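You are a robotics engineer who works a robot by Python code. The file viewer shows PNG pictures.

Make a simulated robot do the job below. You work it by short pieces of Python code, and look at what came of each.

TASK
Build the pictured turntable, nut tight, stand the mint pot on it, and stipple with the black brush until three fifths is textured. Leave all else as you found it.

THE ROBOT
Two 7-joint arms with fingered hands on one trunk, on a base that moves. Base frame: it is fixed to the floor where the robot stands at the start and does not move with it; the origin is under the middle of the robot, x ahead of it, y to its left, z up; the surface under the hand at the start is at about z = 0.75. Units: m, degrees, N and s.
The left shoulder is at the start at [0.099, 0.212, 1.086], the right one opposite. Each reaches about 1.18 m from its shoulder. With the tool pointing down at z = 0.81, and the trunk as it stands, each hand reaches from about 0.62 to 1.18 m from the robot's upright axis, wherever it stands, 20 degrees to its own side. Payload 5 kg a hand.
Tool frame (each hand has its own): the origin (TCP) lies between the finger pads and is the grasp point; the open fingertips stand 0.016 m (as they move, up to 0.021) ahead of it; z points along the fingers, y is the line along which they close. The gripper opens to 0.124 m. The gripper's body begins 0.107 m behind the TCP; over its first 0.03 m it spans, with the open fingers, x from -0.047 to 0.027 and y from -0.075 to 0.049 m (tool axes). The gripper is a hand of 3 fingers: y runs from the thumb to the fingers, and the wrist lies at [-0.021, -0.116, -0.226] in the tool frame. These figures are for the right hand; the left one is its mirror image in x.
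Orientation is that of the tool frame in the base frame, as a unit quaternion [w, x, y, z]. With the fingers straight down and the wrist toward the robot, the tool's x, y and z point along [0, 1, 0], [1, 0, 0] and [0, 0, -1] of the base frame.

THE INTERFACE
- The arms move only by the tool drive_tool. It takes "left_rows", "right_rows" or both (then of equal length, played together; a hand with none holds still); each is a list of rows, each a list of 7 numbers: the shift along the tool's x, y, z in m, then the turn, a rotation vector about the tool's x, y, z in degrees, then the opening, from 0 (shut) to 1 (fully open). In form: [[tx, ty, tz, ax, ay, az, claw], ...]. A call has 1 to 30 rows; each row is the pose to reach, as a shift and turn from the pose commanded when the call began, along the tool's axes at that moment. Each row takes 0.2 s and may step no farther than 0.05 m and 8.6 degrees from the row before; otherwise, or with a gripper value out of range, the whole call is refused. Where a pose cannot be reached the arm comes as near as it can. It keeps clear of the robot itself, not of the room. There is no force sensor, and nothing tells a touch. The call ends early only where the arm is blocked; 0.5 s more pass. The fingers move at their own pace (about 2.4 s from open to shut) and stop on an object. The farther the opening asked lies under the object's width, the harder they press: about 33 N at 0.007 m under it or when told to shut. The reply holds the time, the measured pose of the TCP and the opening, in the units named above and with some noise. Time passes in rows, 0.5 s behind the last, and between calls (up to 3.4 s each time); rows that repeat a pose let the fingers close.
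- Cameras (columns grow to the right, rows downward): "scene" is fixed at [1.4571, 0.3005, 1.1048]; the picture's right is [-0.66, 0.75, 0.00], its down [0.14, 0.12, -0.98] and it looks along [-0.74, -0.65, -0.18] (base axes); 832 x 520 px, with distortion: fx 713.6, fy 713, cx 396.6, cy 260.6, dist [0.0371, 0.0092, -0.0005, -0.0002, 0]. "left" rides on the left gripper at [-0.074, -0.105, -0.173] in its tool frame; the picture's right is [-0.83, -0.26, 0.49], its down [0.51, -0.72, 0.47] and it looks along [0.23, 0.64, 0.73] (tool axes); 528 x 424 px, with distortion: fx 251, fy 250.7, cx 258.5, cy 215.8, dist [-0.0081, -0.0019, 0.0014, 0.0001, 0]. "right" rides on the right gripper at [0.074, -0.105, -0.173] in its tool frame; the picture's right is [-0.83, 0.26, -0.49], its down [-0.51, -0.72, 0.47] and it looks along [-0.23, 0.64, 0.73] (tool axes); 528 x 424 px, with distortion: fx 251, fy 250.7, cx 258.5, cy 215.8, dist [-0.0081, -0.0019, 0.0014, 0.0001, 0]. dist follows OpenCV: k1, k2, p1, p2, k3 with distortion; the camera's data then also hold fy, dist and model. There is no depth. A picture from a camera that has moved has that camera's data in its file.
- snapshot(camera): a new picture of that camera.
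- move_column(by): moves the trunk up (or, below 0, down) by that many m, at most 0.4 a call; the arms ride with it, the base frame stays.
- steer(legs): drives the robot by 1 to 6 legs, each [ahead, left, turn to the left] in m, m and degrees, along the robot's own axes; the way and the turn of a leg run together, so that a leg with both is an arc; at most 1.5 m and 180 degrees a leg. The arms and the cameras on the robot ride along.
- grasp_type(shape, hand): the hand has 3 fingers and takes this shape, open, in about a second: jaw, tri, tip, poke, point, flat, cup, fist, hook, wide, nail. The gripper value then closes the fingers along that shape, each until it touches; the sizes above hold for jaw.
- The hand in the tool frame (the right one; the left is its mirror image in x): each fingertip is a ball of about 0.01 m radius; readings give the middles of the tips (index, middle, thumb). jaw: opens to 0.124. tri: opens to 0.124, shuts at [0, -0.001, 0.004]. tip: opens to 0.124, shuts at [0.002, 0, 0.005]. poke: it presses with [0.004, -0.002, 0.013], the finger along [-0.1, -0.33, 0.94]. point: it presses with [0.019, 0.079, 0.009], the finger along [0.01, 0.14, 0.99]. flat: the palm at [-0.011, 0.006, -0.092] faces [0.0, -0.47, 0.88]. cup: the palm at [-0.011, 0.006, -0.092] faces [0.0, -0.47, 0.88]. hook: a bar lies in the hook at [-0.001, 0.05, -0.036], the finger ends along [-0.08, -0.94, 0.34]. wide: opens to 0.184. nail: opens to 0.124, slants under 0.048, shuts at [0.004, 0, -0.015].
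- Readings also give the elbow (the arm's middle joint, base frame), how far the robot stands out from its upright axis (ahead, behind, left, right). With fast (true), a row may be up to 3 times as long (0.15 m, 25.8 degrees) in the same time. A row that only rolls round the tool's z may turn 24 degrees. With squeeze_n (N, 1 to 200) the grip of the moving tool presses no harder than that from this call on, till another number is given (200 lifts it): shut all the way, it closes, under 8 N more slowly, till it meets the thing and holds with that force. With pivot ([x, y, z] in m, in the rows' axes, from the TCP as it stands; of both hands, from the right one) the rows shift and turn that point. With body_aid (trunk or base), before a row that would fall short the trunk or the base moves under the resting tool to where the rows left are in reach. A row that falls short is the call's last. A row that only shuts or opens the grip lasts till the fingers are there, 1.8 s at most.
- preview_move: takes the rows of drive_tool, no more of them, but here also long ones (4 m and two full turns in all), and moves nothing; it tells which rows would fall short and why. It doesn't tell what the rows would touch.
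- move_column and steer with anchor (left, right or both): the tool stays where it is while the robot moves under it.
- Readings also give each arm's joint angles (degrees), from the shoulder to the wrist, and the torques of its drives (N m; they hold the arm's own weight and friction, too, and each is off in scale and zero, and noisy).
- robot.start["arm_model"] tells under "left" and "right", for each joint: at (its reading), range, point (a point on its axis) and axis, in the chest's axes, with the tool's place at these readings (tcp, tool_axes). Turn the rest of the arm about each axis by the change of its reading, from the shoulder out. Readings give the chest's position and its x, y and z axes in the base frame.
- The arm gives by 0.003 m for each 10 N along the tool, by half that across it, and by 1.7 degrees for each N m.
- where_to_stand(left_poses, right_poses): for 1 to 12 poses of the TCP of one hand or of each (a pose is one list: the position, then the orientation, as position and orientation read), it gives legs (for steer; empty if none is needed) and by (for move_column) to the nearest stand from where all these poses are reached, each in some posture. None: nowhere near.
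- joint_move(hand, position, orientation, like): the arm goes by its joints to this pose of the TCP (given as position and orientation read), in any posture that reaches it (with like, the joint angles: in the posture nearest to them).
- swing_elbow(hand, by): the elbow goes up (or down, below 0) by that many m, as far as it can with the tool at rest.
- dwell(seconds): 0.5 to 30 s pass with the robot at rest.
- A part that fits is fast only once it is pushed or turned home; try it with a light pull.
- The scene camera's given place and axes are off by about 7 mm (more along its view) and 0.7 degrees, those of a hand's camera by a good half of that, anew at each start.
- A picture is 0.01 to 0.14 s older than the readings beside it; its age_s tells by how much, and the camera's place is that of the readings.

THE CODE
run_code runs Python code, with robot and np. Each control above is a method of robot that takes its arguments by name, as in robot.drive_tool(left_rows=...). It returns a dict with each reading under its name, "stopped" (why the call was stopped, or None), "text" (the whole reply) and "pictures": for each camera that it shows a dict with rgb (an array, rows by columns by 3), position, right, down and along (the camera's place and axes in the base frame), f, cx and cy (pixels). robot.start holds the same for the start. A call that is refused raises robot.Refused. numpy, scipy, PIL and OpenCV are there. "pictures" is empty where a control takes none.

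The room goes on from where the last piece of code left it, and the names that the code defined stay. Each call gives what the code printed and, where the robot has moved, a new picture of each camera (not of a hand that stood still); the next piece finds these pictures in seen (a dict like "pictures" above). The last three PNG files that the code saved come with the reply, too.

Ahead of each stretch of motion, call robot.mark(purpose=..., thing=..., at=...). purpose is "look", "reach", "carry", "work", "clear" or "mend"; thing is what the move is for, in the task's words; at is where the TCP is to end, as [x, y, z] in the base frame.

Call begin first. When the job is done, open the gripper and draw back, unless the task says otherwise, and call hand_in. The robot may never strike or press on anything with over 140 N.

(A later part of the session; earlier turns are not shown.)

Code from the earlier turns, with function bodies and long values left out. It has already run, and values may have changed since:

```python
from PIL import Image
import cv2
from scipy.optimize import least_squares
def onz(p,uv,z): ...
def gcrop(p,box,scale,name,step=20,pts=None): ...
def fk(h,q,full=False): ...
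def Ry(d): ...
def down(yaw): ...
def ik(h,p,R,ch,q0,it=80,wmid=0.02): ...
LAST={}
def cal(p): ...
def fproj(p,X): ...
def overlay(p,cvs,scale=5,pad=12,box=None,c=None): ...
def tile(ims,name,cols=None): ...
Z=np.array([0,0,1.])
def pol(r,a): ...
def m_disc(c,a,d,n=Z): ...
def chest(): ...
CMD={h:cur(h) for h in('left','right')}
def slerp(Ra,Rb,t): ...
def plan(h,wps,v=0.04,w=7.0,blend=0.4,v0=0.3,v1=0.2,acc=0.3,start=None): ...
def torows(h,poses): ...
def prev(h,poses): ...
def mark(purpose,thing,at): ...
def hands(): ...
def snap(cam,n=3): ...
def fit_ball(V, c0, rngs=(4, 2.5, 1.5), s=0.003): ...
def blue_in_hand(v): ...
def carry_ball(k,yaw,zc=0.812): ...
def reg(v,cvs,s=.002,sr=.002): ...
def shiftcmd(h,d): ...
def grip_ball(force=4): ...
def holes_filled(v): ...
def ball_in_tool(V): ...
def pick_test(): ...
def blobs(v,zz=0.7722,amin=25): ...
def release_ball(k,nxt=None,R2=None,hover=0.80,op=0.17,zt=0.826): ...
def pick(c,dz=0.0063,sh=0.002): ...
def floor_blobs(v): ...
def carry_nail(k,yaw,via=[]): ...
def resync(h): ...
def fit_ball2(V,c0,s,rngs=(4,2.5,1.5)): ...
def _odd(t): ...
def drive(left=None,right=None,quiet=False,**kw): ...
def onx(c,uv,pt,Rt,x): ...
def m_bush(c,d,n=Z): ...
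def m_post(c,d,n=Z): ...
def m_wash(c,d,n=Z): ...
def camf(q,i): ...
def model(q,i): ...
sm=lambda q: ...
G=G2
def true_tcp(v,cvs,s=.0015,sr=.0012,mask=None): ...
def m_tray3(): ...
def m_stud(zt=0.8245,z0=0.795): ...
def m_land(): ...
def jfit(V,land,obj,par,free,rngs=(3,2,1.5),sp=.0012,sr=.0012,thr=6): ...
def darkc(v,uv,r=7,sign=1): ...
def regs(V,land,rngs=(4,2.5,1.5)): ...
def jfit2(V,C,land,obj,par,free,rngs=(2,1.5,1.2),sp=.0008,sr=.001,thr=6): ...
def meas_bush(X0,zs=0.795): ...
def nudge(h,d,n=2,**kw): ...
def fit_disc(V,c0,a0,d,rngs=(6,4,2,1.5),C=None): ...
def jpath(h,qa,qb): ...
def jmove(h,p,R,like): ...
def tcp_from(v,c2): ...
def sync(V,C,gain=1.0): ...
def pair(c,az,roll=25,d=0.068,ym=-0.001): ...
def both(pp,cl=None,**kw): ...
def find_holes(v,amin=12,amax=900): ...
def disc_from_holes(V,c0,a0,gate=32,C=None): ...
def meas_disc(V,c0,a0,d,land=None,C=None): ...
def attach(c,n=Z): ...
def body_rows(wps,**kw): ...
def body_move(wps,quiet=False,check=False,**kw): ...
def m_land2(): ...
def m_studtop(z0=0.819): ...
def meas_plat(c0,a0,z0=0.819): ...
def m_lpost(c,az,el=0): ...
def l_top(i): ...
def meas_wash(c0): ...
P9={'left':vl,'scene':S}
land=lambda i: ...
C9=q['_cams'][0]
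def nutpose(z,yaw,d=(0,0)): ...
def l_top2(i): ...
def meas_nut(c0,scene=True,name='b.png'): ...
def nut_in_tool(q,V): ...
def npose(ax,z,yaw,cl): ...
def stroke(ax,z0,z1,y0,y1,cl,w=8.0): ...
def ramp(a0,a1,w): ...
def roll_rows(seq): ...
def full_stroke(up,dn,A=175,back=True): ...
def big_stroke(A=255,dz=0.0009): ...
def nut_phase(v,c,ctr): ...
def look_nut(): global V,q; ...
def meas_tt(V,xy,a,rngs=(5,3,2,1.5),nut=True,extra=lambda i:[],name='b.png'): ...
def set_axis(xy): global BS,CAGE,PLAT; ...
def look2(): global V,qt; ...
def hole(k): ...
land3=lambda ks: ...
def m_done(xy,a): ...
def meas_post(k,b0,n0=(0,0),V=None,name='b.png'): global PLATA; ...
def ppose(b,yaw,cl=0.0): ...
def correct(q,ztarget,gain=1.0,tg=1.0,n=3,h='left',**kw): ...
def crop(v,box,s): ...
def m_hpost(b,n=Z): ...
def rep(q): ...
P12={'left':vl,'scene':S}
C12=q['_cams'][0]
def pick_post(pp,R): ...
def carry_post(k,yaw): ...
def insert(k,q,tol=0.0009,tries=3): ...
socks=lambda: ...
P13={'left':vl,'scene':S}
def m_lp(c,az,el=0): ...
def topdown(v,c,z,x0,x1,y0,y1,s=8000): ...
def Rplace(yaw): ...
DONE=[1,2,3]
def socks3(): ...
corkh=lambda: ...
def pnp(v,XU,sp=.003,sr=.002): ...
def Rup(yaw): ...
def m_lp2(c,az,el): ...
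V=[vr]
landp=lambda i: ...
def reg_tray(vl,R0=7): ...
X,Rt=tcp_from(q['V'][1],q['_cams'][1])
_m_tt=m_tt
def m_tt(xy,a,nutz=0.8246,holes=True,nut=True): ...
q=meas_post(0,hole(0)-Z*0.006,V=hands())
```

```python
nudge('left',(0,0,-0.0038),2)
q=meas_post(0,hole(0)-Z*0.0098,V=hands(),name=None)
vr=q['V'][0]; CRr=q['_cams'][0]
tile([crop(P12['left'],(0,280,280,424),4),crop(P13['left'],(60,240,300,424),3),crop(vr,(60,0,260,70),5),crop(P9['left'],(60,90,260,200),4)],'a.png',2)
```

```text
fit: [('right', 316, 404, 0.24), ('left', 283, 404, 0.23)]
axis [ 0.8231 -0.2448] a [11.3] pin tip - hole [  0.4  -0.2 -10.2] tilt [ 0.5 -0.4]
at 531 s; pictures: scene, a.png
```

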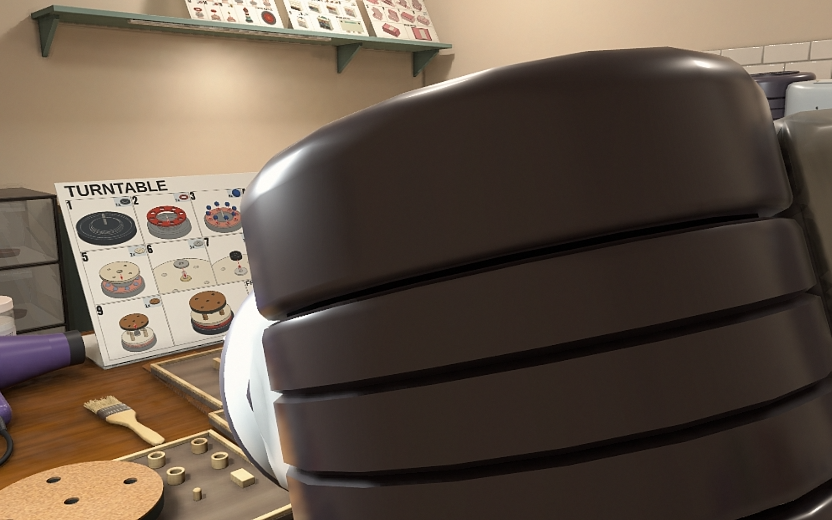

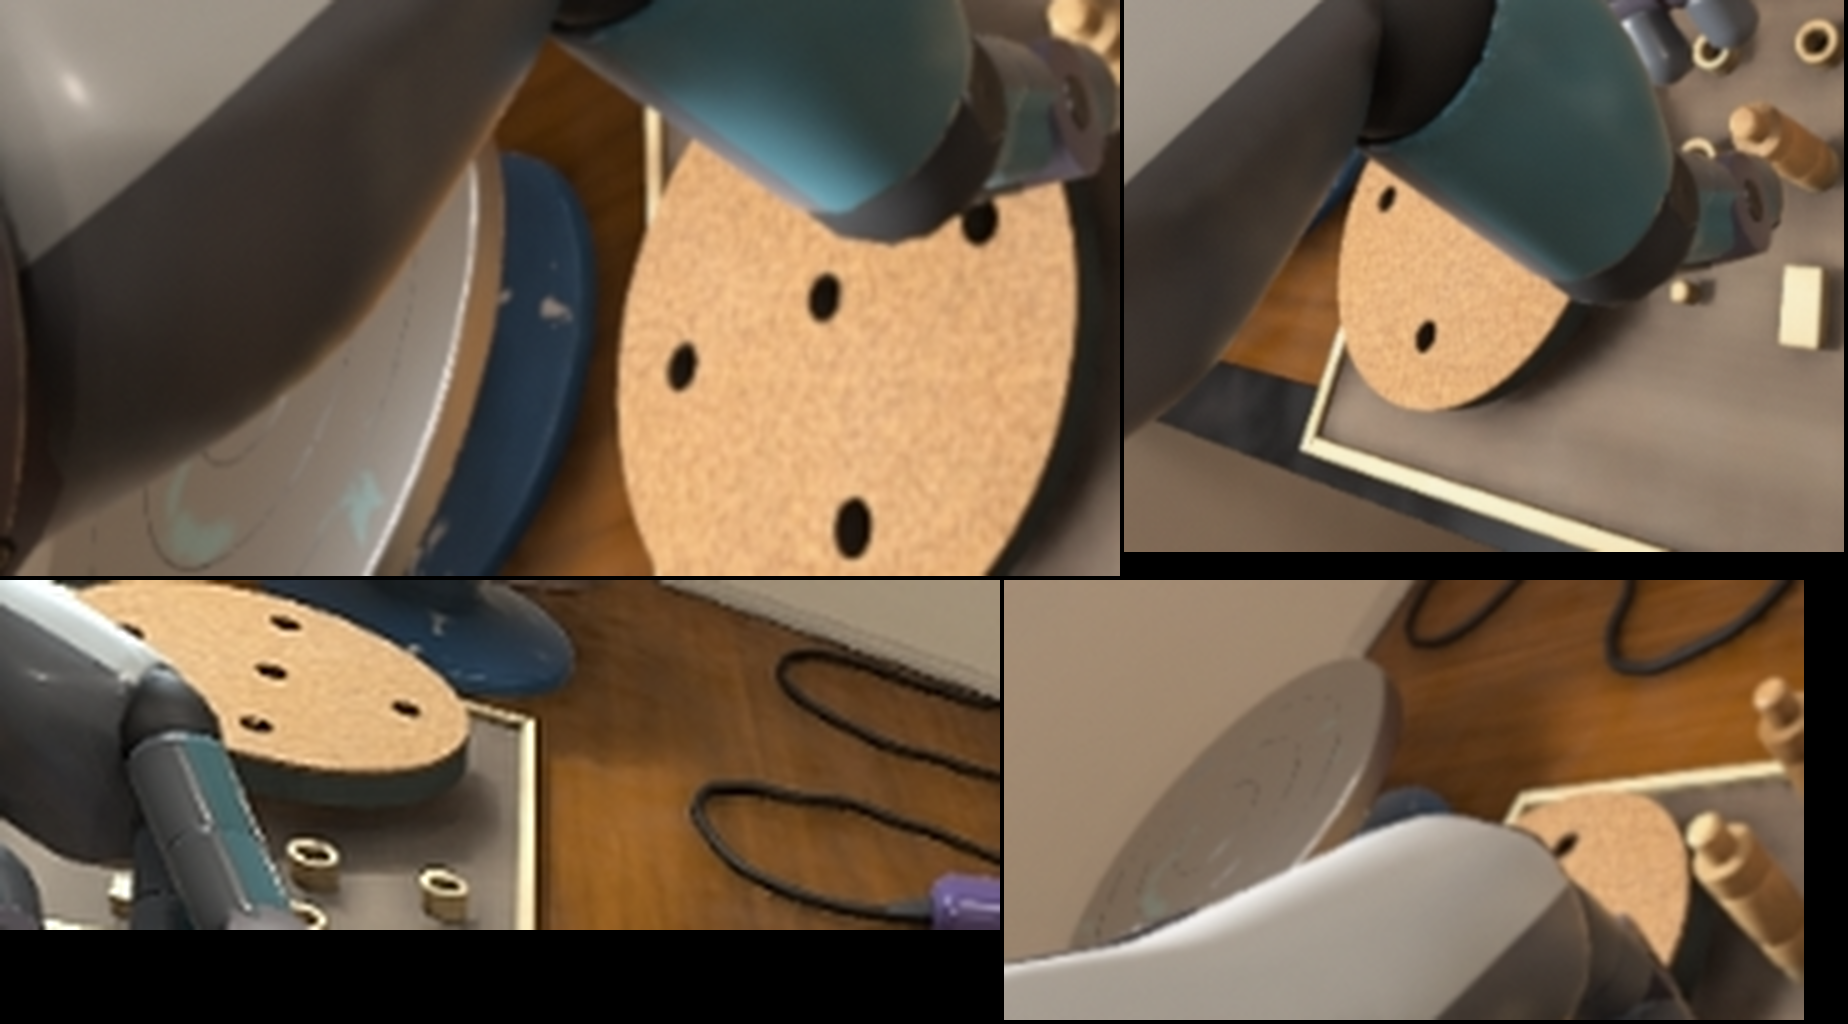

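```python
def fit_circle(obs,x0):
    def f(x):
        out=[]
        for c,U in obs:
            for u in U:
                P_=onz(c,u,x[2]); out.append((np.linalg.norm(P_[:2]-x[:2])-x[3]))
        return np.array(out)
    s=least_squares(f,x0); return s.x,s.fun
W_,e=fit_circle([(C12,[(118,325),(116.2,347.5),(111.2,372.5),(103.7,397.5),(92.5,422.5)]),(C9,[(147.7,110),(155.2,117.5),(151.5,135),(139,156.2),(124,121.2),(101.5,143.7),(84,167.5),(77.7,180)])],[1.42,-0.35,0.85,0.1]); print(W_,e.round(4))
print([onz(C12,u,0.76) for u in ((148,350),(145,380),(135,410),(140,327))])
def hand_pts(h,p,R,w=0.045):
    s=1 if h=='right' else -1
    L=dict(cam=[0.074*s,-0.105,-0.173],wrist=[-0.021*s,-0.116,-0.226],palm1=[-0.047*s,0.049,-0.12],palm2=[-0.047*s,-0.075,-0.12],knuck=[-0.037*s,0.06,-0.07],mid=[-0.026*s,0.03,-0.03])
    return {k:(p+R@np.array(v)).round(3) for k,v in L.items()}
for az in (-6.5,20,38):
    pp=pair(G['cork']-Z*0.008,az,25,0.06); print(az)
    for h in pp:
        r_=ik(h,*pp[h],chest(),np.array(LAST[h+'_joint angles'])); print(' ',h,r_[0].round(),round(r_[1],4),round(r_[2]),r_[3].round(2)); print('   ',hand_pts(h,*pp[h]))
```

```text
[ 1.0457 -0.1935  0.9588  0.0958] [ 0.0019 -0.0011 -0.002  -0.001   0.0021 -0.     -0.0001 -0.0001 -0.0001  0.0001  0.0001  0.0001  0.    ]
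[array([ 1.3265, -0.3499,  0.76  ]), array([ 1.335 , -0.3167,  0.76  ]), array([ 1.3541, -0.2917,  0.76  ]), array([ 1.3387, -0.3893,  0.76  ])]
-6.5
  left [ 97.  50. -50.  61.  98. -65. -12.] 0.0 50 [1.31 0.24 0.95]
    {'cam': array([ 1.3  , -0.195,  0.969]), 'wrist': array([ 1.409, -0.196,  0.976]), 'palm1': array([ 1.369, -0.358,  0.869]), 'palm2': array([ 1.383, -0.235,  0.869]), 'knuck': array([ 1.338, -0.365,  0.828]), 'mid': array([ 1.314, -0.333,  0.797])}
  right [106.   0. -77.  75.  29. -75. 101.] 0.0 23 [ 0.63 -0.07  0.94]
    {'cam': array([ 1.165, -0.18 ,  0.969]), 'wrist': array([ 1.059, -0.156,  0.976]), 'palm1': array([ 1.061, -0.323,  0.869]), 'palm2': array([ 1.075, -0.2  ,  0.869]), 'knuck': array([ 1.09 , -0.337,  0.828]), 'mid': array([ 1.12 , -0.31 ,  0.797])}
20
  left [101.  63. -69.  84.  82. -44.  34.] 0.0 60 [1.36 0.32 1.  ]
    {'cam': array([ 1.249, -0.17 ,  0.969]), 'wrist': array([ 1.347, -0.122,  0.976]), 'palm1': array([ 1.383, -0.285,  0.869]), 'palm2': array([ 1.341, -0.168,  0.869]), 'knuck': array([ 1.359, -0.305,  0.828]), 'mid': array([ 1.323, -0.286,  0.797])}
  right [109.   3. -77.  67.  49. -55.  68.] 0.0 26 [ 0.6  -0.08  0.96]
    {'cam': array([ 1.122, -0.216,  0.969]), 'wrist': array([ 1.016, -0.243,  0.976]), 'palm1': array([ 1.092, -0.391,  0.869]), 'palm2': array([ 1.05 , -0.274,  0.869]), 'knuck': array([ 1.125, -0.391,  0.828]), 'mid': array([ 1.14 , -0.353,  0.797])}
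38
  left [ 170.   43. -147.  109.  164.   10.    2.] 0.4233 0 [1.27 0.25 1.32]
    {'cam': array([ 1.21 , -0.167,  0.969]), 'wrist': array([ 1.289, -0.092,  0.976]), 'palm1': array([ 1.373, -0.235,  0.869]), 'palm2': array([ 1.297, -0.137,  0.869]), 'knuck': array([ 1.356, -0.262,  0.828]), 'mid': array([ 1.317, -0.255,  0.797])}
  right [110.  -0. -74.  53.  71. -49.  32.] 0.0 23 [ 0.63 -0.08  0.97]
    {'cam': array([ 1.103, -0.25 ,  0.969]), 'wrist': array([ 1.011, -0.308,  0.976]), 'palm1': array([ 1.13 , -0.425,  0.869]), 'palm2': array([ 1.053, -0.328,  0.869]), 'knuck': array([ 1.16 , -0.415,  0.828]), 'mid': array([ 1.163, -0.375,  0.797])}
at 531 s; pictures: none, as the robot has not moved
```

```python
def fit_circle(obs,x0):
    a=np.arange(0,360,0.5)
    def f(x):
        X=np.c_[x[0]+x[3]*np.cos(np.radians(a)),x[1]+x[3]*np.sin(np.radians(a)),np.full(len(a),x[2])]; out=[]
        for c,U in obs:
            uv=fproj(c,X); uv[(X-c['position'])@c['along']<0.03]=1e4
            for u in U:
                i=np.linalg.norm(uv-u,axis=1).argmin(); t=uv[(i+1)%len(a)]-uv[i-1]; t/=np.linalg.norm(t); d=np.array(u)-uv[i]; out.append(t[0]*d[1]-t[1]*d[0])
        return np.array(out)
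    s=least_squares(f,x0,x_scale=.01,diff_step=1e-4); return s.x,s.fun
W_,e=fit_circle([(C12,[(118,325),(116.2,347.5),(111.2,372.5),(103.7,397.5),(92.5,422.5)]),(C9,[(147.7,110),(155.2,117.5),(151.5,135),(139,156.2),(124,121.2),(101.5,143.7),(84,167.5),(77.7,180)])],[1.41,-0.35,0.85,0.1]); print(W_,e.round(1))
```

```text
[ 1.4134 -0.4132  0.8616  0.1932] [ -8.3  -2.9   1.3   4.3   5.1  -3.1   7.5  15.9  20.8 -13.9 -14.8  -9.3  -3.7]
at 531 s; pictures: none, as the robot has not moved
```

```python
obs=[(C12,[(118,325),(116.2,347.5),(111.2,372.5),(103.7,397.5),(92.5,422.5)]),(C9,[(147.7,110),(155.2,117.5),(151.5,135),(139,156.2),(124,121.2),(101.5,143.7),(84,167.5),(77.7,180)])]
for z in (0.82,0.84,0.86,0.88):
    for c,U in obs:
        P_=np.array([onz(c,u,z) for u in U])[:,:2]; A=np.c_[2*P_,np.ones(len(P_))]; x=np.linalg.lstsq(A,(P_**2).sum(1),rcond=None)[0]; r=np.sqrt(x[2]+x[0]**2+x[1]**2); print(z,x[:2].round(3),round(r,3),'minx',P_[:,0].min().round(3),(np.linalg.norm(P_-x[:2],axis=1)-r).std().round(4))
```

```text
0.82 [ 1.415 -0.361] 0.108 minx 1.308 0.0003
0.82 [ 1.39 -0.35] 0.094 minx 1.298 0.0013
0.84 [ 1.379 -0.344] 0.097 minx 1.282 0.0003
0.84 [ 1.328 -0.322] 0.081 minx 1.249 0.0011
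0.86 [ 1.342 -0.327] 0.086 minx 1.256 0.0003
0.86 [ 1.266 -0.293] 0.067 minx 1.2 0.0009
0.88 [ 1.306 -0.309] 0.075 minx 1.231 0.0002
0.88 [ 1.204 -0.265] 0.053 minx 1.151 0.0007
at 531 s; pictures: none, as the robot has not moved
```

```python
def sim_path(h,poses,q0=None,ch=None):
    q=np.array(q0 if q0 is not None else LAST[h+'_joint angles'],float); ch=ch or chest(); out=[]
    for p,R,*_ in poses:
        q,e,m,el=ik(h,p,R,ch,q,it=14,wmid=0.0); pts=fk(h,q,True)[2]@ch[1].T+ch[0]; out.append((q.copy(),e,m,pts))
    return out
POT=np.array([0.60,-0.09,0.83])
def arm_clear(pts,c=POT,r=0.095):
    d=[]
    for a,b,rr in ((pts[1],pts[3],0.065),(pts[3],pts[5],0.073)):
        t=np.clip((c-a)@(b-a)/((b-a)@(b-a)),0,1); d.append(np.linalg.norm(a+t*(b-a)-c)-r-rr)
    return min(d)
ROLL=23; DD=0.064; AZ0=-6.5
cm=G['cork']-Z*0.0075
pp=pair(cm,AZ0,ROLL,DD); ph=pair(cm+Z*0.045,AZ0,ROLL,DD)
pr,Rr=CMD['right']
PR=plan('right',[(np.array([0.72,-0.38,0.94]),slerp(Rr,ph['right'][1],0.3),0.9),(ph['right'][0]+np.array([-0.08,-0.02,0.08]),ph['right'][1],0.9),(*ph['right'],0.9),(*pp['right'],0.9)],v=0.04)
for i,(q_,e,m,pts) in enumerate(sim_path('right',PR)):
    if i%3==0 or i==len(PR)-1: print(i,q_.round(),round(e,4),round(m),pts[3].round(2),round(arm_clear(pts),3))
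prev('right',PR)
```

```text
0 [132.  51. -99.  83. 112. -51. -13.] 0.0 38 [ 0.22 -0.03  1.12] 0.2
3 [ 139.   48. -104.   90.  101.  -46.   18.] 0.0 31 [ 0.25 -0.04  1.16] 0.204
6 [ 144.   38. -110.   95.   82.  -43.   58.] 0.0 26 [ 0.32 -0.07  1.2 ] 0.182
9 [ 144.   26. -111.   94.   68.  -49.   90.] 0.0 26 [ 0.41 -0.09  1.21] 0.177
12 [ 142.   12. -109.   87.   63.  -59.  112.] 0.0 28 [ 0.53 -0.1   1.21] 0.186
15 [ 136.    0. -111.   77.   60.  -60.  119.] 0.0 23 [ 0.63 -0.09  1.16] 0.158
18 [ 132.   -2. -113.   74.   56.  -58.  121.] 0.0 21 [ 0.65 -0.09  1.13] 0.128
right hand would fall short: row 18, 19 (row 18: the arm would meet the other arm; short by 0.019 m and 0.0 degrees; the last pose is in reach with the trunk moved by -0.05 m; with body_aid the robot looks for a place from which the rows are in reach)
right fingertips at the last pose, as now bent (base frame): [[1.149, -0.355, 0.779], [1.123, -0.275, 0.83], [1.165, -0.212, 0.78]]
at 531 s; pictures: scene
```

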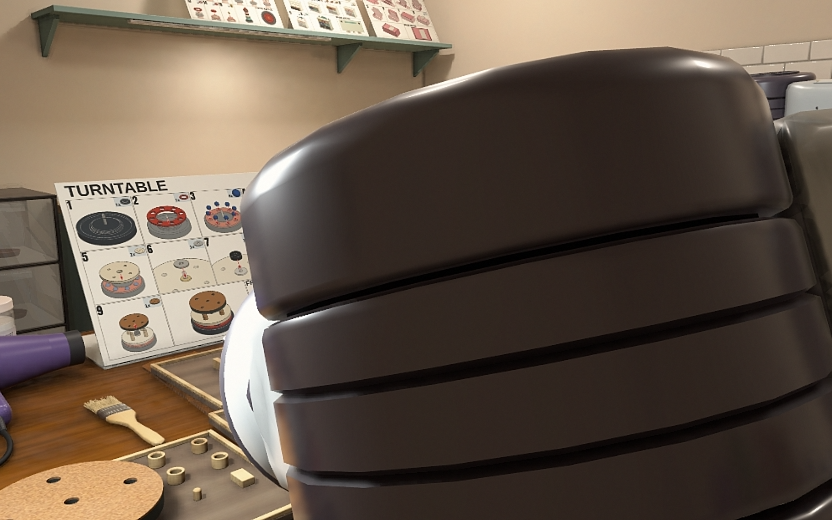

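```python
DONE=[0,1,2,3]
ph=pair(cm+Z*0.075,AZ0,ROLL,DD)
pl,Rl=CMD['left']
PL=[(pl,Rl,0.25)]+plan('left',[(pl+np.array([0.04,0.0,0.035]),Rl,0.3),(np.array([1.10,-0.27,0.92]),slerp(Rl,ph['left'][1],0.55),0.7),(*ph['left'],0.9)],v=0.04,start=(pl,Rl,0.25))
PR=plan('right',[(np.array([0.72,-0.38,0.94]),slerp(Rr,ph['right'][1],0.3),0.9),(ph['right'][0]+np.array([-0.10,-0.025,0.06]),ph['right'][1],0.9),(*ph['right'],0.9)],v=0.033)
PR=[(pr,Rr,1.0)]*3+PR; n=max(len(PL),len(PR)); PL+=[PL[-1]]*(n-len(PL)); PR+=[PR[-1]]*(n-len(PR)); print(n)
t=robot.preview_move(left_rows=torows('left',PL),right_rows=torows('right',PR))['text']; print(t)
assert 'every row' in t
mark('reach','cork plate',pp['left'][0])
drive(left=PL,right=PR,squeeze_n=25)
V=hands()+[snap('scene')]
Image.fromarray(np.hstack([V[0]['rgb'],V[1]['rgb']])).resize((1848,742),Image.LANCZOS).save('a.png')
```

```text
24
every row is in reach
left fingertips at the last pose, as now bent (base frame): [[1.286, -0.313, 0.869], [1.326, -0.299, 0.912], [1.293, -0.28, 0.87]]
right fingertips at the last pose, as now bent (base frame): [[1.149, -0.355, 0.854], [1.123, -0.275, 0.905], [1.165, -0.212, 0.855]]
NOTE ['stopped in row 16 (left hand): the arm was blocked; the commanded pose is now the measured one']
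t=535.5 left at [ 1.2531 -0.2935  0.8659] err mm [-1.3  0.3  0.8] deg [-0.  -0.   0.1] w 0.0907 q [ 130.   56. -100.   68.  127.  -51.  -11.] el [1.34 0.25 1.1 ]
t=535.5 right at [ 0.9    -0.3404  0.9297] err mm [-1.   0.7  1.5] deg [-0.1 -0.1 -0.1] w 0.1118 q [ 144.   30. -110.   95.   71.  -48.   82.] el [ 0.38 -0.09  1.21]
Traceback (most recent call last):
  File "code172", line 10, in <module>
    drive(left=PL,right=PR,squeeze_n=25)
    ~~~~~^^^^^^^^^^^^^^^^^^^^^^^^^^^^^^^
  File "code64", line 18, in drive
    raise RuntimeError('move ended early: %s %s'%(r['stopped'],odd))
RuntimeError: move ended early: stopped in row 16 (left hand): the arm was blocked; the commanded pose is now the measured one ['stopped in row 16 (left hand): the arm was blocked; the commanded pose is now the measured one']
at 536 s; pictures: scene, right, left
```

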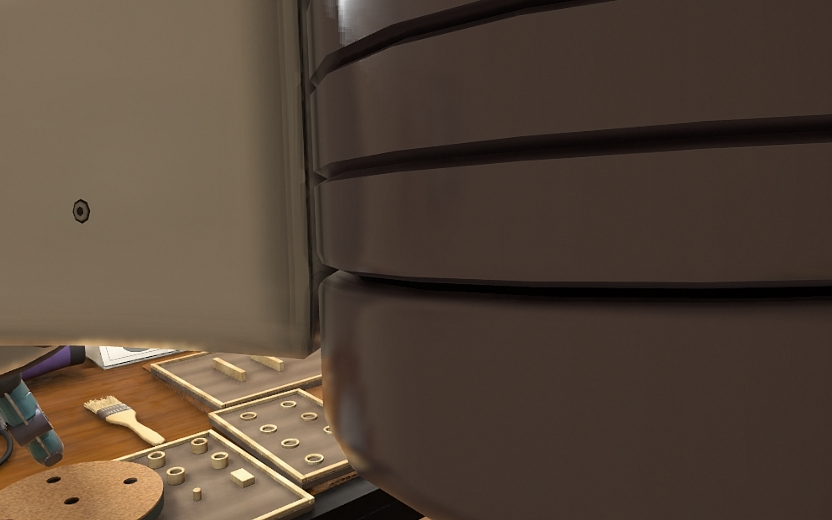

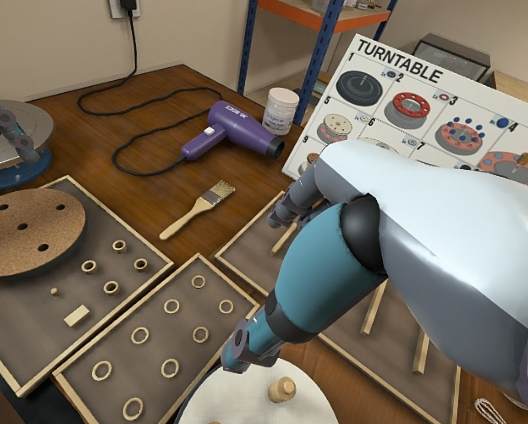

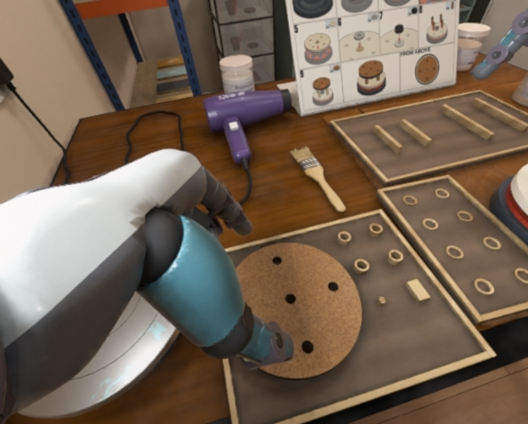

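```python
print(LAST['text'])
sc=np.array([1.4571,0.3005,1.1048]); 
cands=[]
for nm in ['P0','P1','P2','P3','P4','P5','P6','P7','P8','P9','P11','P12','P13','P14','P15']:
    d=globals()[nm]
    if not isinstance(d,dict): continue
    for k,v in d.items():
        if k=='scene' or not isinstance(v,dict) or 'rgb' not in v: continue
        for z in (1.105,0.8,0.4,0.0):
            X=np.r_[sc[:2],z]; 
            if (X-v['position'])@np.array(v['along'])>0.05:
                uv=fproj(cal(v) if 'cam' in v else v,X[None])[0]
                if -20<uv[0]<550 and -20<uv[1]<440: cands.append((nm,k,z,uv.round()))
print(cands)
```

```text
t: 535.5
left_position: [1.2531, -0.2935, 0.8659]
left_orientation: [-0.013, 0.973, -0.05, -0.225]
left_width: 0.0907
left_shape: nail
left_fingertips: [[-0.0003, 0.0545, 0.0052], [0.0128, -0.0044, -0.0575], [0.0001, -0.0555, 0.0035]]
left_joint angles: [129.5, 56.4, -99.9, 68.1, 127.2, -51.4, -11.3]
left_joint torques: [40.99, -1.22, 20.37, -5.36, 1.56, 0.74, 0.09]
left_elbow: [1.3433, 0.2492, 1.0991]
right_position: [0.9, -0.3404, 0.9297]
right_orientation: [-0.003, 0.979, 0.114, 0.169]
right_width: 0.1118
right_shape: tip
right_fingertips: [[0.0005, 0.0606, 0.0061], [-0.0123, -0.0048, -0.057], [0.0002, -0.0679, 0.0042]]
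right_joint angles: [144.1, 30.2, -109.6, 95.3, 71.0, -47.9, 82.5]
right_joint torques: [47.21, -3.28, 19.39, -4.33, -0.89, 1.21, 0.0]
right_elbow: [0.3801, -0.0864, 1.206]
left joints allow a turn about the tool's z of: [60.0, -150.0]
right joints allow a turn about the tool's z of: [140.0, -200.0]
trunk travel left (down, up): [-0.278, 0.286]
robot x, y, heading: [0.6814, 0.504, -77.5]
stands out: [0.976, 0.297, 0.685, 0.517]
chest position: [0.6948, 0.4244, 1.0988]
chest axes: [[0.1754, -0.789, -0.5888], [0.9768, 0.2143, 0.0038], [0.1232, -0.5758, 0.8083]]
stopped in row 16 (left hand): the arm was blocked; the commanded pose is now the measured one
[('P0', 'right', 0.4, array([92., 51.])), ('P0', 'right', 0.0, array([ 92., 125.])), ('P0', 'left', 1.105, array([102.,  12.])), ('P0', 'left', 0.8, array([182., 102.])), ('P0', 'left', 0.4, array([242., 170.])), ('P0', 'left', 0.0, array([279., 211.])), ('P1', 'left', 0.8, array([ 84., 265.])), ('P1', 'left', 0.4, array([187., 299.])), ('P1', 'left', 0.0, array([242., 317.])), ('P5', 'right', 0.4, array([22., 25.])), ('P5', 'right', 0.0, array([ 39., 117.])), ('P6', 'right', 0.4, array([23., 24.])), ('P6', 'right', 0.0, array([ 40., 116.])), ('P6', 'left', 0.4, array([109., 166.])), ('P12', 'left', 0.4, array([242., 134.]))]
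at 536 s; pictures: none, as the robot has not moved
```

```python
ims=[]
for nm in ('P0','P1'):
    v=globals()[nm]['left']; uv=fproj(v,np.array([np.r_[sc[:2],z] for z in np.arange(0,1.3,0.1)]+[sc]))
    im=cv2.resize(v['rgb'],None,fx=1.8,fy=1.8,interpolation=cv2.INTER_LANCZOS4).copy()
    for u in uv: cv2.circle(im,(int(u[0]*1.8),int(u[1]*1.8)),3,(0,255,0),1)
    cv2.circle(im,(int(uv[-1][0]*1.8),int(uv[-1][1]*1.8)),8,(255,0,0),1)
    ims.append(im); print(v['position'])
tile(ims,'a.png')
```

```text
[0.5161 0.0818 1.1245]
[0.7072 0.1134 1.1244]
at 536 s; pictures: a.png
```

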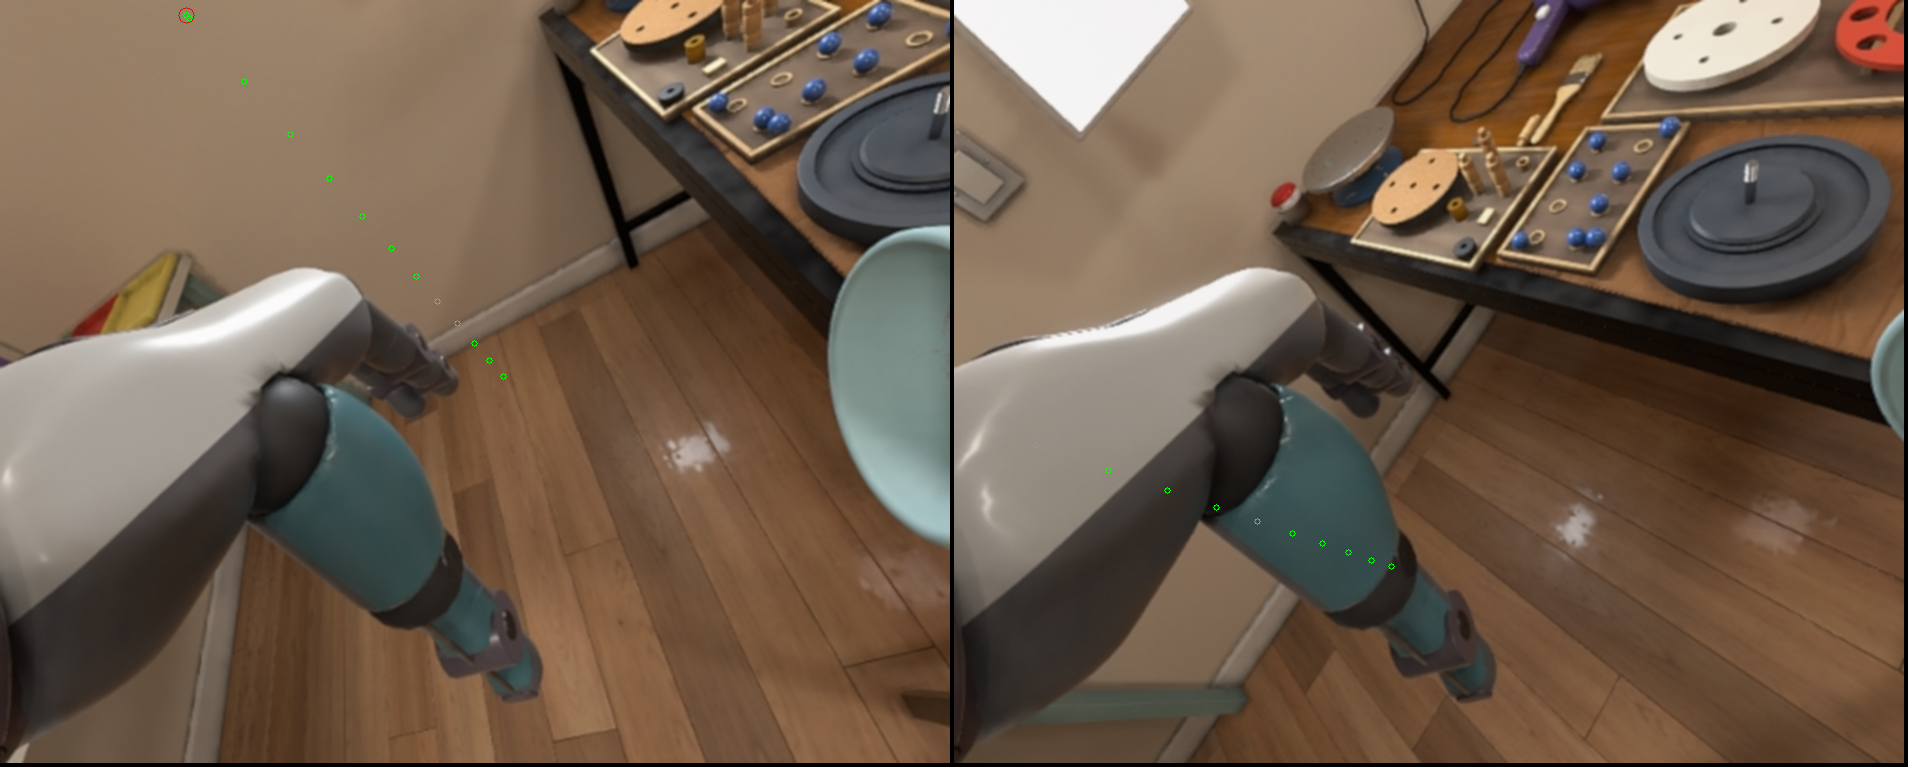

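```python
V=hands()+[snap('scene')]
gcrop(V[0],(0,60,140,220),7,'a.png',step=10); gcrop(V[1],(0,260,260,424),6,'b.png',step=20)
print(len(plan('left',[(pl+np.array([0.04,0.0,0.035]),Rl,0.3),(np.array([1.10,-0.27,0.92]),slerp(Rl,ph['left'][1],0.55),0.7),(*ph['left'],0.9)],v=0.04,start=(pl,Rl,0.25))))
for i,(q_,e,m,pts) in enumerate(sim_path('left',PL[:19],q0=[119,53,-104,106,133,-6,24])): print(i+1,PL[i][0].round(3),q_.round(),pts[3].round(3),round(np.linalg.norm(pts[3]-sc),3))
```

```text
15
1 [ 0.859 -0.239  0.828] [ 121.   52. -106.  105.  133.   -5.   25.] [1.322 0.219 1.052] 0.167
2 [ 0.867 -0.239  0.836] [ 121.   53. -105.  105.  133.   -7.   25.] [1.325 0.225 1.053] 0.161
3 [ 0.884 -0.239  0.85 ] [ 121.   55. -103.  105.  133.   -9.   24.] [1.332 0.237 1.056] 0.149
4 [ 0.913 -0.241  0.867] [ 122.   57. -102.  104.  134.  -14.   23.] [1.339 0.251 1.064] 0.135
5 [ 0.948 -0.246  0.877] [ 125.   58. -102.  102.  133.  -19.   22.] [1.344 0.26  1.075] 0.124
6 [ 0.983 -0.252  0.887] [ 127.   59. -101.   99.  132.  -25.   20.] [1.347 0.267 1.085] 0.117
7 [ 1.019 -0.257  0.897] [ 128.   60. -101.   96.  131.  -30.   17.] [1.349 0.272 1.093] 0.112
8 [ 1.055 -0.263  0.905] [ 130.   60. -100.   92.  130.  -35.   14.] [1.35  0.275 1.1  ] 0.11
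9 [ 1.091 -0.269  0.908] [ 131.   60. -100.   88.  129.  -39.   11.] [1.35  0.274 1.104] 0.111
10 [ 1.128 -0.274  0.906] [ 131.   60. -100.   84.  129.  -43.    6.] [1.349 0.272 1.106] 0.112
11 [ 1.164 -0.28   0.898] [131.  59. -99.  80. 128. -46.   2.] [1.347 0.268 1.106] 0.115
12 [ 1.199 -0.285  0.886] [130.  58. -99.  76. 128. -48.  -3.] [1.344 0.262 1.103] 0.119
13 [ 1.233 -0.291  0.874] [129.  57. -99.  71. 127. -50.  -8.] [1.341 0.254 1.101] 0.125
14 [ 1.261 -0.295  0.864] [129.  56. -99.  67. 127. -52. -12.] [1.338 0.247 1.098] 0.131
15 [ 1.279 -0.298  0.858] [129.  56. -99.  64. 126. -53. -15.] [1.335 0.241 1.097] 0.136
16 [ 1.286 -0.299  0.856] [128.  55. -99.  63. 126. -53. -16.] [1.334 0.239 1.096] 0.138
17 [ 1.286 -0.299  0.856] [128.  55. -99.  63. 126. -53. -16.] [1.334 0.239 1.096] 0.138
18 [ 1.286 -0.299  0.856] [128.  55. -99.  63. 126. -53. -16.] [1.334 0.239 1.096] 0.138
19 [ 1.286 -0.299  0.856] [128.  55. -99.  63. 126. -53. -16.] [1.334 0.239 1.096] 0.138
at 536 s; pictures: a.png, b.png
```

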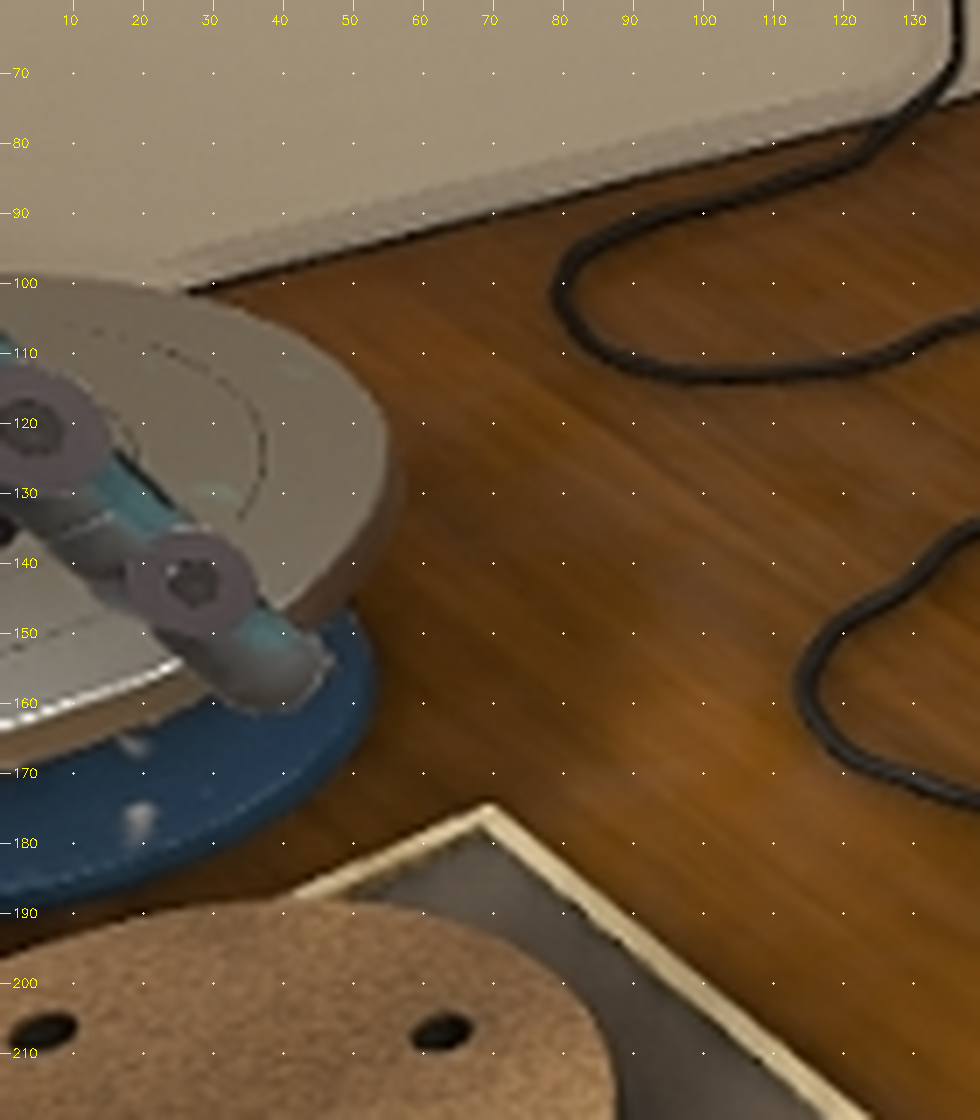

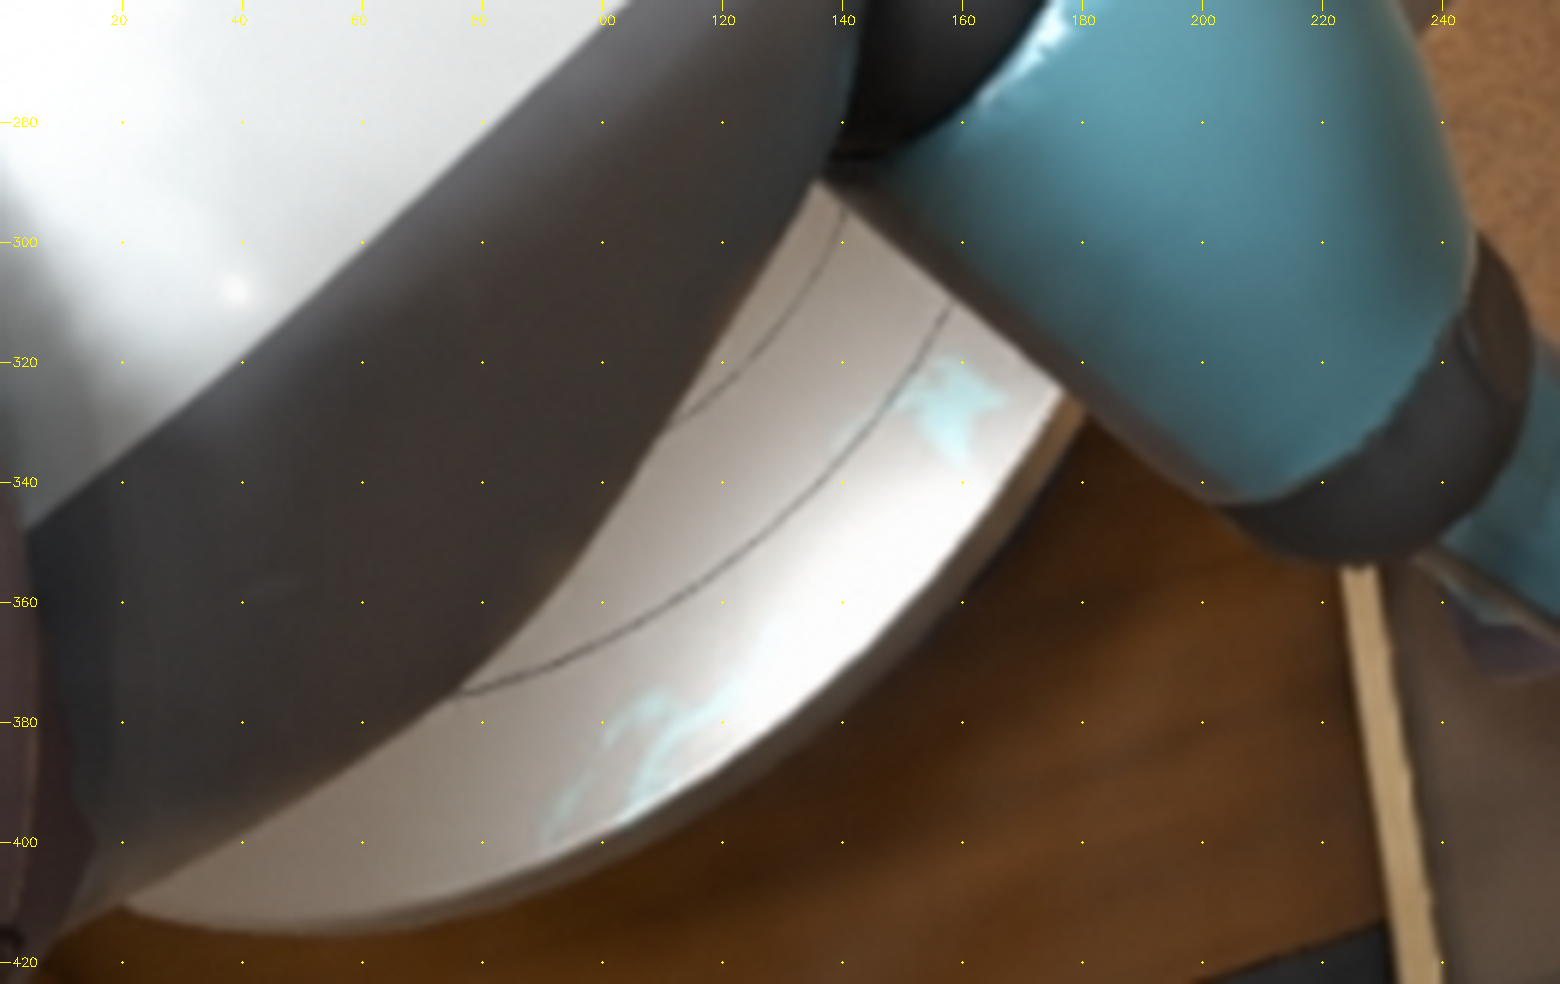

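```python
obs2=[(cal(V[0]),[(0,98.5),(20,100.5),(40,106.5),(50,113.5),(55,124),(52,135),(42,146),(20,157),(0,163)]),(cal(V[1]),[(176,325),(165,342),(146,366),(125,384),(103,398),(80,408),(55,413),(30,413)])]
for z in (0.80,0.82,0.84,0.86):
    for c,U in obs2+obs:
        P_=np.array([onz(c,u,z) for u in U])[:,:2]; A=np.c_[2*P_,np.ones(len(P_))]; x=np.linalg.lstsq(A,(P_**2).sum(1),rcond=None)[0]; r=np.sqrt(x[2]+x[0]**2+x[1]**2); print(z,x[:2].round(3),round(r,3),'minx',round(x[0]-r,3),end=' | ')
    print()
print(hand_pts('left',*ph['left']))
```

```text
0.8 [ 1.441 -0.369] 0.104 minx 1.337 | 0.8 [ 1.422 -0.372] 0.104 minx 1.318 | 0.8 [ 1.452 -0.378] 0.118 minx 1.333 | 0.8 [ 1.453 -0.379] 0.108 minx 1.345 | 
0.82 [ 1.406 -0.36 ] 0.097 minx 1.309 | 0.82 [ 1.41  -0.358] 0.096 minx 1.315 | 0.82 [ 1.415 -0.361] 0.108 minx 1.308 | 0.82 [ 1.39 -0.35] 0.094 minx 1.296 | 
0.84 [ 1.371 -0.351] 0.091 minx 1.281 | 0.84 [ 1.399 -0.344] 0.088 minx 1.311 | 0.84 [ 1.379 -0.344] 0.097 minx 1.282 | 0.84 [ 1.328 -0.322] 0.081 minx 1.248 | 
0.86 [ 1.336 -0.342] 0.084 minx 1.252 | 0.86 [ 1.388 -0.33 ] 0.079 minx 1.308 | 0.86 [ 1.342 -0.327] 0.086 minx 1.256 | 0.86 [ 1.266 -0.293] 0.067 minx 1.199 | 
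{'cam': array([ 1.297, -0.195,  1.044]), 'wrist': array([ 1.406, -0.196,  1.056]), 'palm1': array([ 1.37 , -0.358,  0.948]), 'palm2': array([ 1.384, -0.235,  0.948]), 'knuck': array([ 1.34 , -0.366,  0.906]), 'mid': array([ 1.318, -0.333,  0.873])}
at 536 s; pictures: none, as the robot has not moved
```

```python
def pair(c,az,roll=(8,30),d=0.058,ym=-0.001):
    u=pol(1,az); out={}
    for h,s,r in(('left',1,roll[0]),('right',-1,roll[1])):
        R=down(az-90)@Ry(-s*r); out[h]=(np.array(c)+s*d*u-R@np.array([0,ym,0.004]),R)
    return out
cm=G['cork']-Z*0.007
pp=pair(cm,AZ0); ph=pair(cm+Z*0.04,AZ0)
print(hand_pts('left',*pp['left']))
PL=plan('left',[(*ph['left'],1.0)],v=0.012,w=3)
PR=plan('right',[(ph['right'][0]+np.array([-0.07,-0.015,0.075]),ph['right'][1],1.0),(*ph['right'],1.0)],v=0.033)
n=max(len(PL),len(PR)); PL+=[PL[-1]]*(n-len(PL)); PR+=[PR[-1]]*(n-len(PR)); print(n)
t=robot.preview_move(left_rows=torows('left',PL),right_rows=torows('right',PR))['text']; print(t); assert 'every row' in t
print([ (s[3][3].round(2),round(arm_clear(s[3]),3)) for s in sim_path('right',PR)[-1:]])
mark('reach','cork plate',pp['left'][0])
drive(left=PL,right=PR,squeeze_n=25); print(LAST['left_joint torques'])
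V=hands()+[snap('scene')]
tile([overlay(v,m_disc(G['cork'],-6.5,G['corkd']),900,pad=60) for v in V[:2]],'a.png')
```

```text
{'cam': array([ 1.242, -0.188,  0.964]), 'wrist': array([ 1.344, -0.189,  1.003]), 'palm1': array([ 1.336, -0.354,  0.895]), 'palm2': array([ 1.35 , -0.231,  0.895]), 'knuck': array([ 1.318, -0.363,  0.846]), 'mid': array([ 1.305, -0.331,  0.808])}
12
every row is in reach
left fingertips at the last pose, as now bent (base frame): [[1.274, -0.361, 0.815], [1.303, -0.295, 0.875], [1.289, -0.232, 0.816]]
right fingertips at the last pose, as now bent (base frame): [[1.16, -0.344, 0.816], [1.126, -0.275, 0.865], [1.173, -0.218, 0.818]]
[(array([ 0.62, -0.1 ,  1.12]), np.float64(0.121))]
t=538.6 left at [ 1.283  -0.2974  0.8188] err mm [ 4.2  0.9 -3.5] deg [-0.1  0.2  0.1] w 0.111 q [ 133.   56. -108.   74.  109.  -43.   -6.] el [1.34 0.25 1.12]
t=538.6 right at [ 1.1645 -0.2833  0.821 ] err mm [ 3.5  1.6 -0.8] deg [ 0.5  0.1 -0.2] w 0.115 q [ 132.    1. -108.   78.   52.  -58.  125.] el [ 0.63 -0.1   1.12]
[44.14, -6.47, 22.45, -4.76, 1.12, 0.87, 0.16]
at 539 s; pictures: scene, right, left, a.png
```

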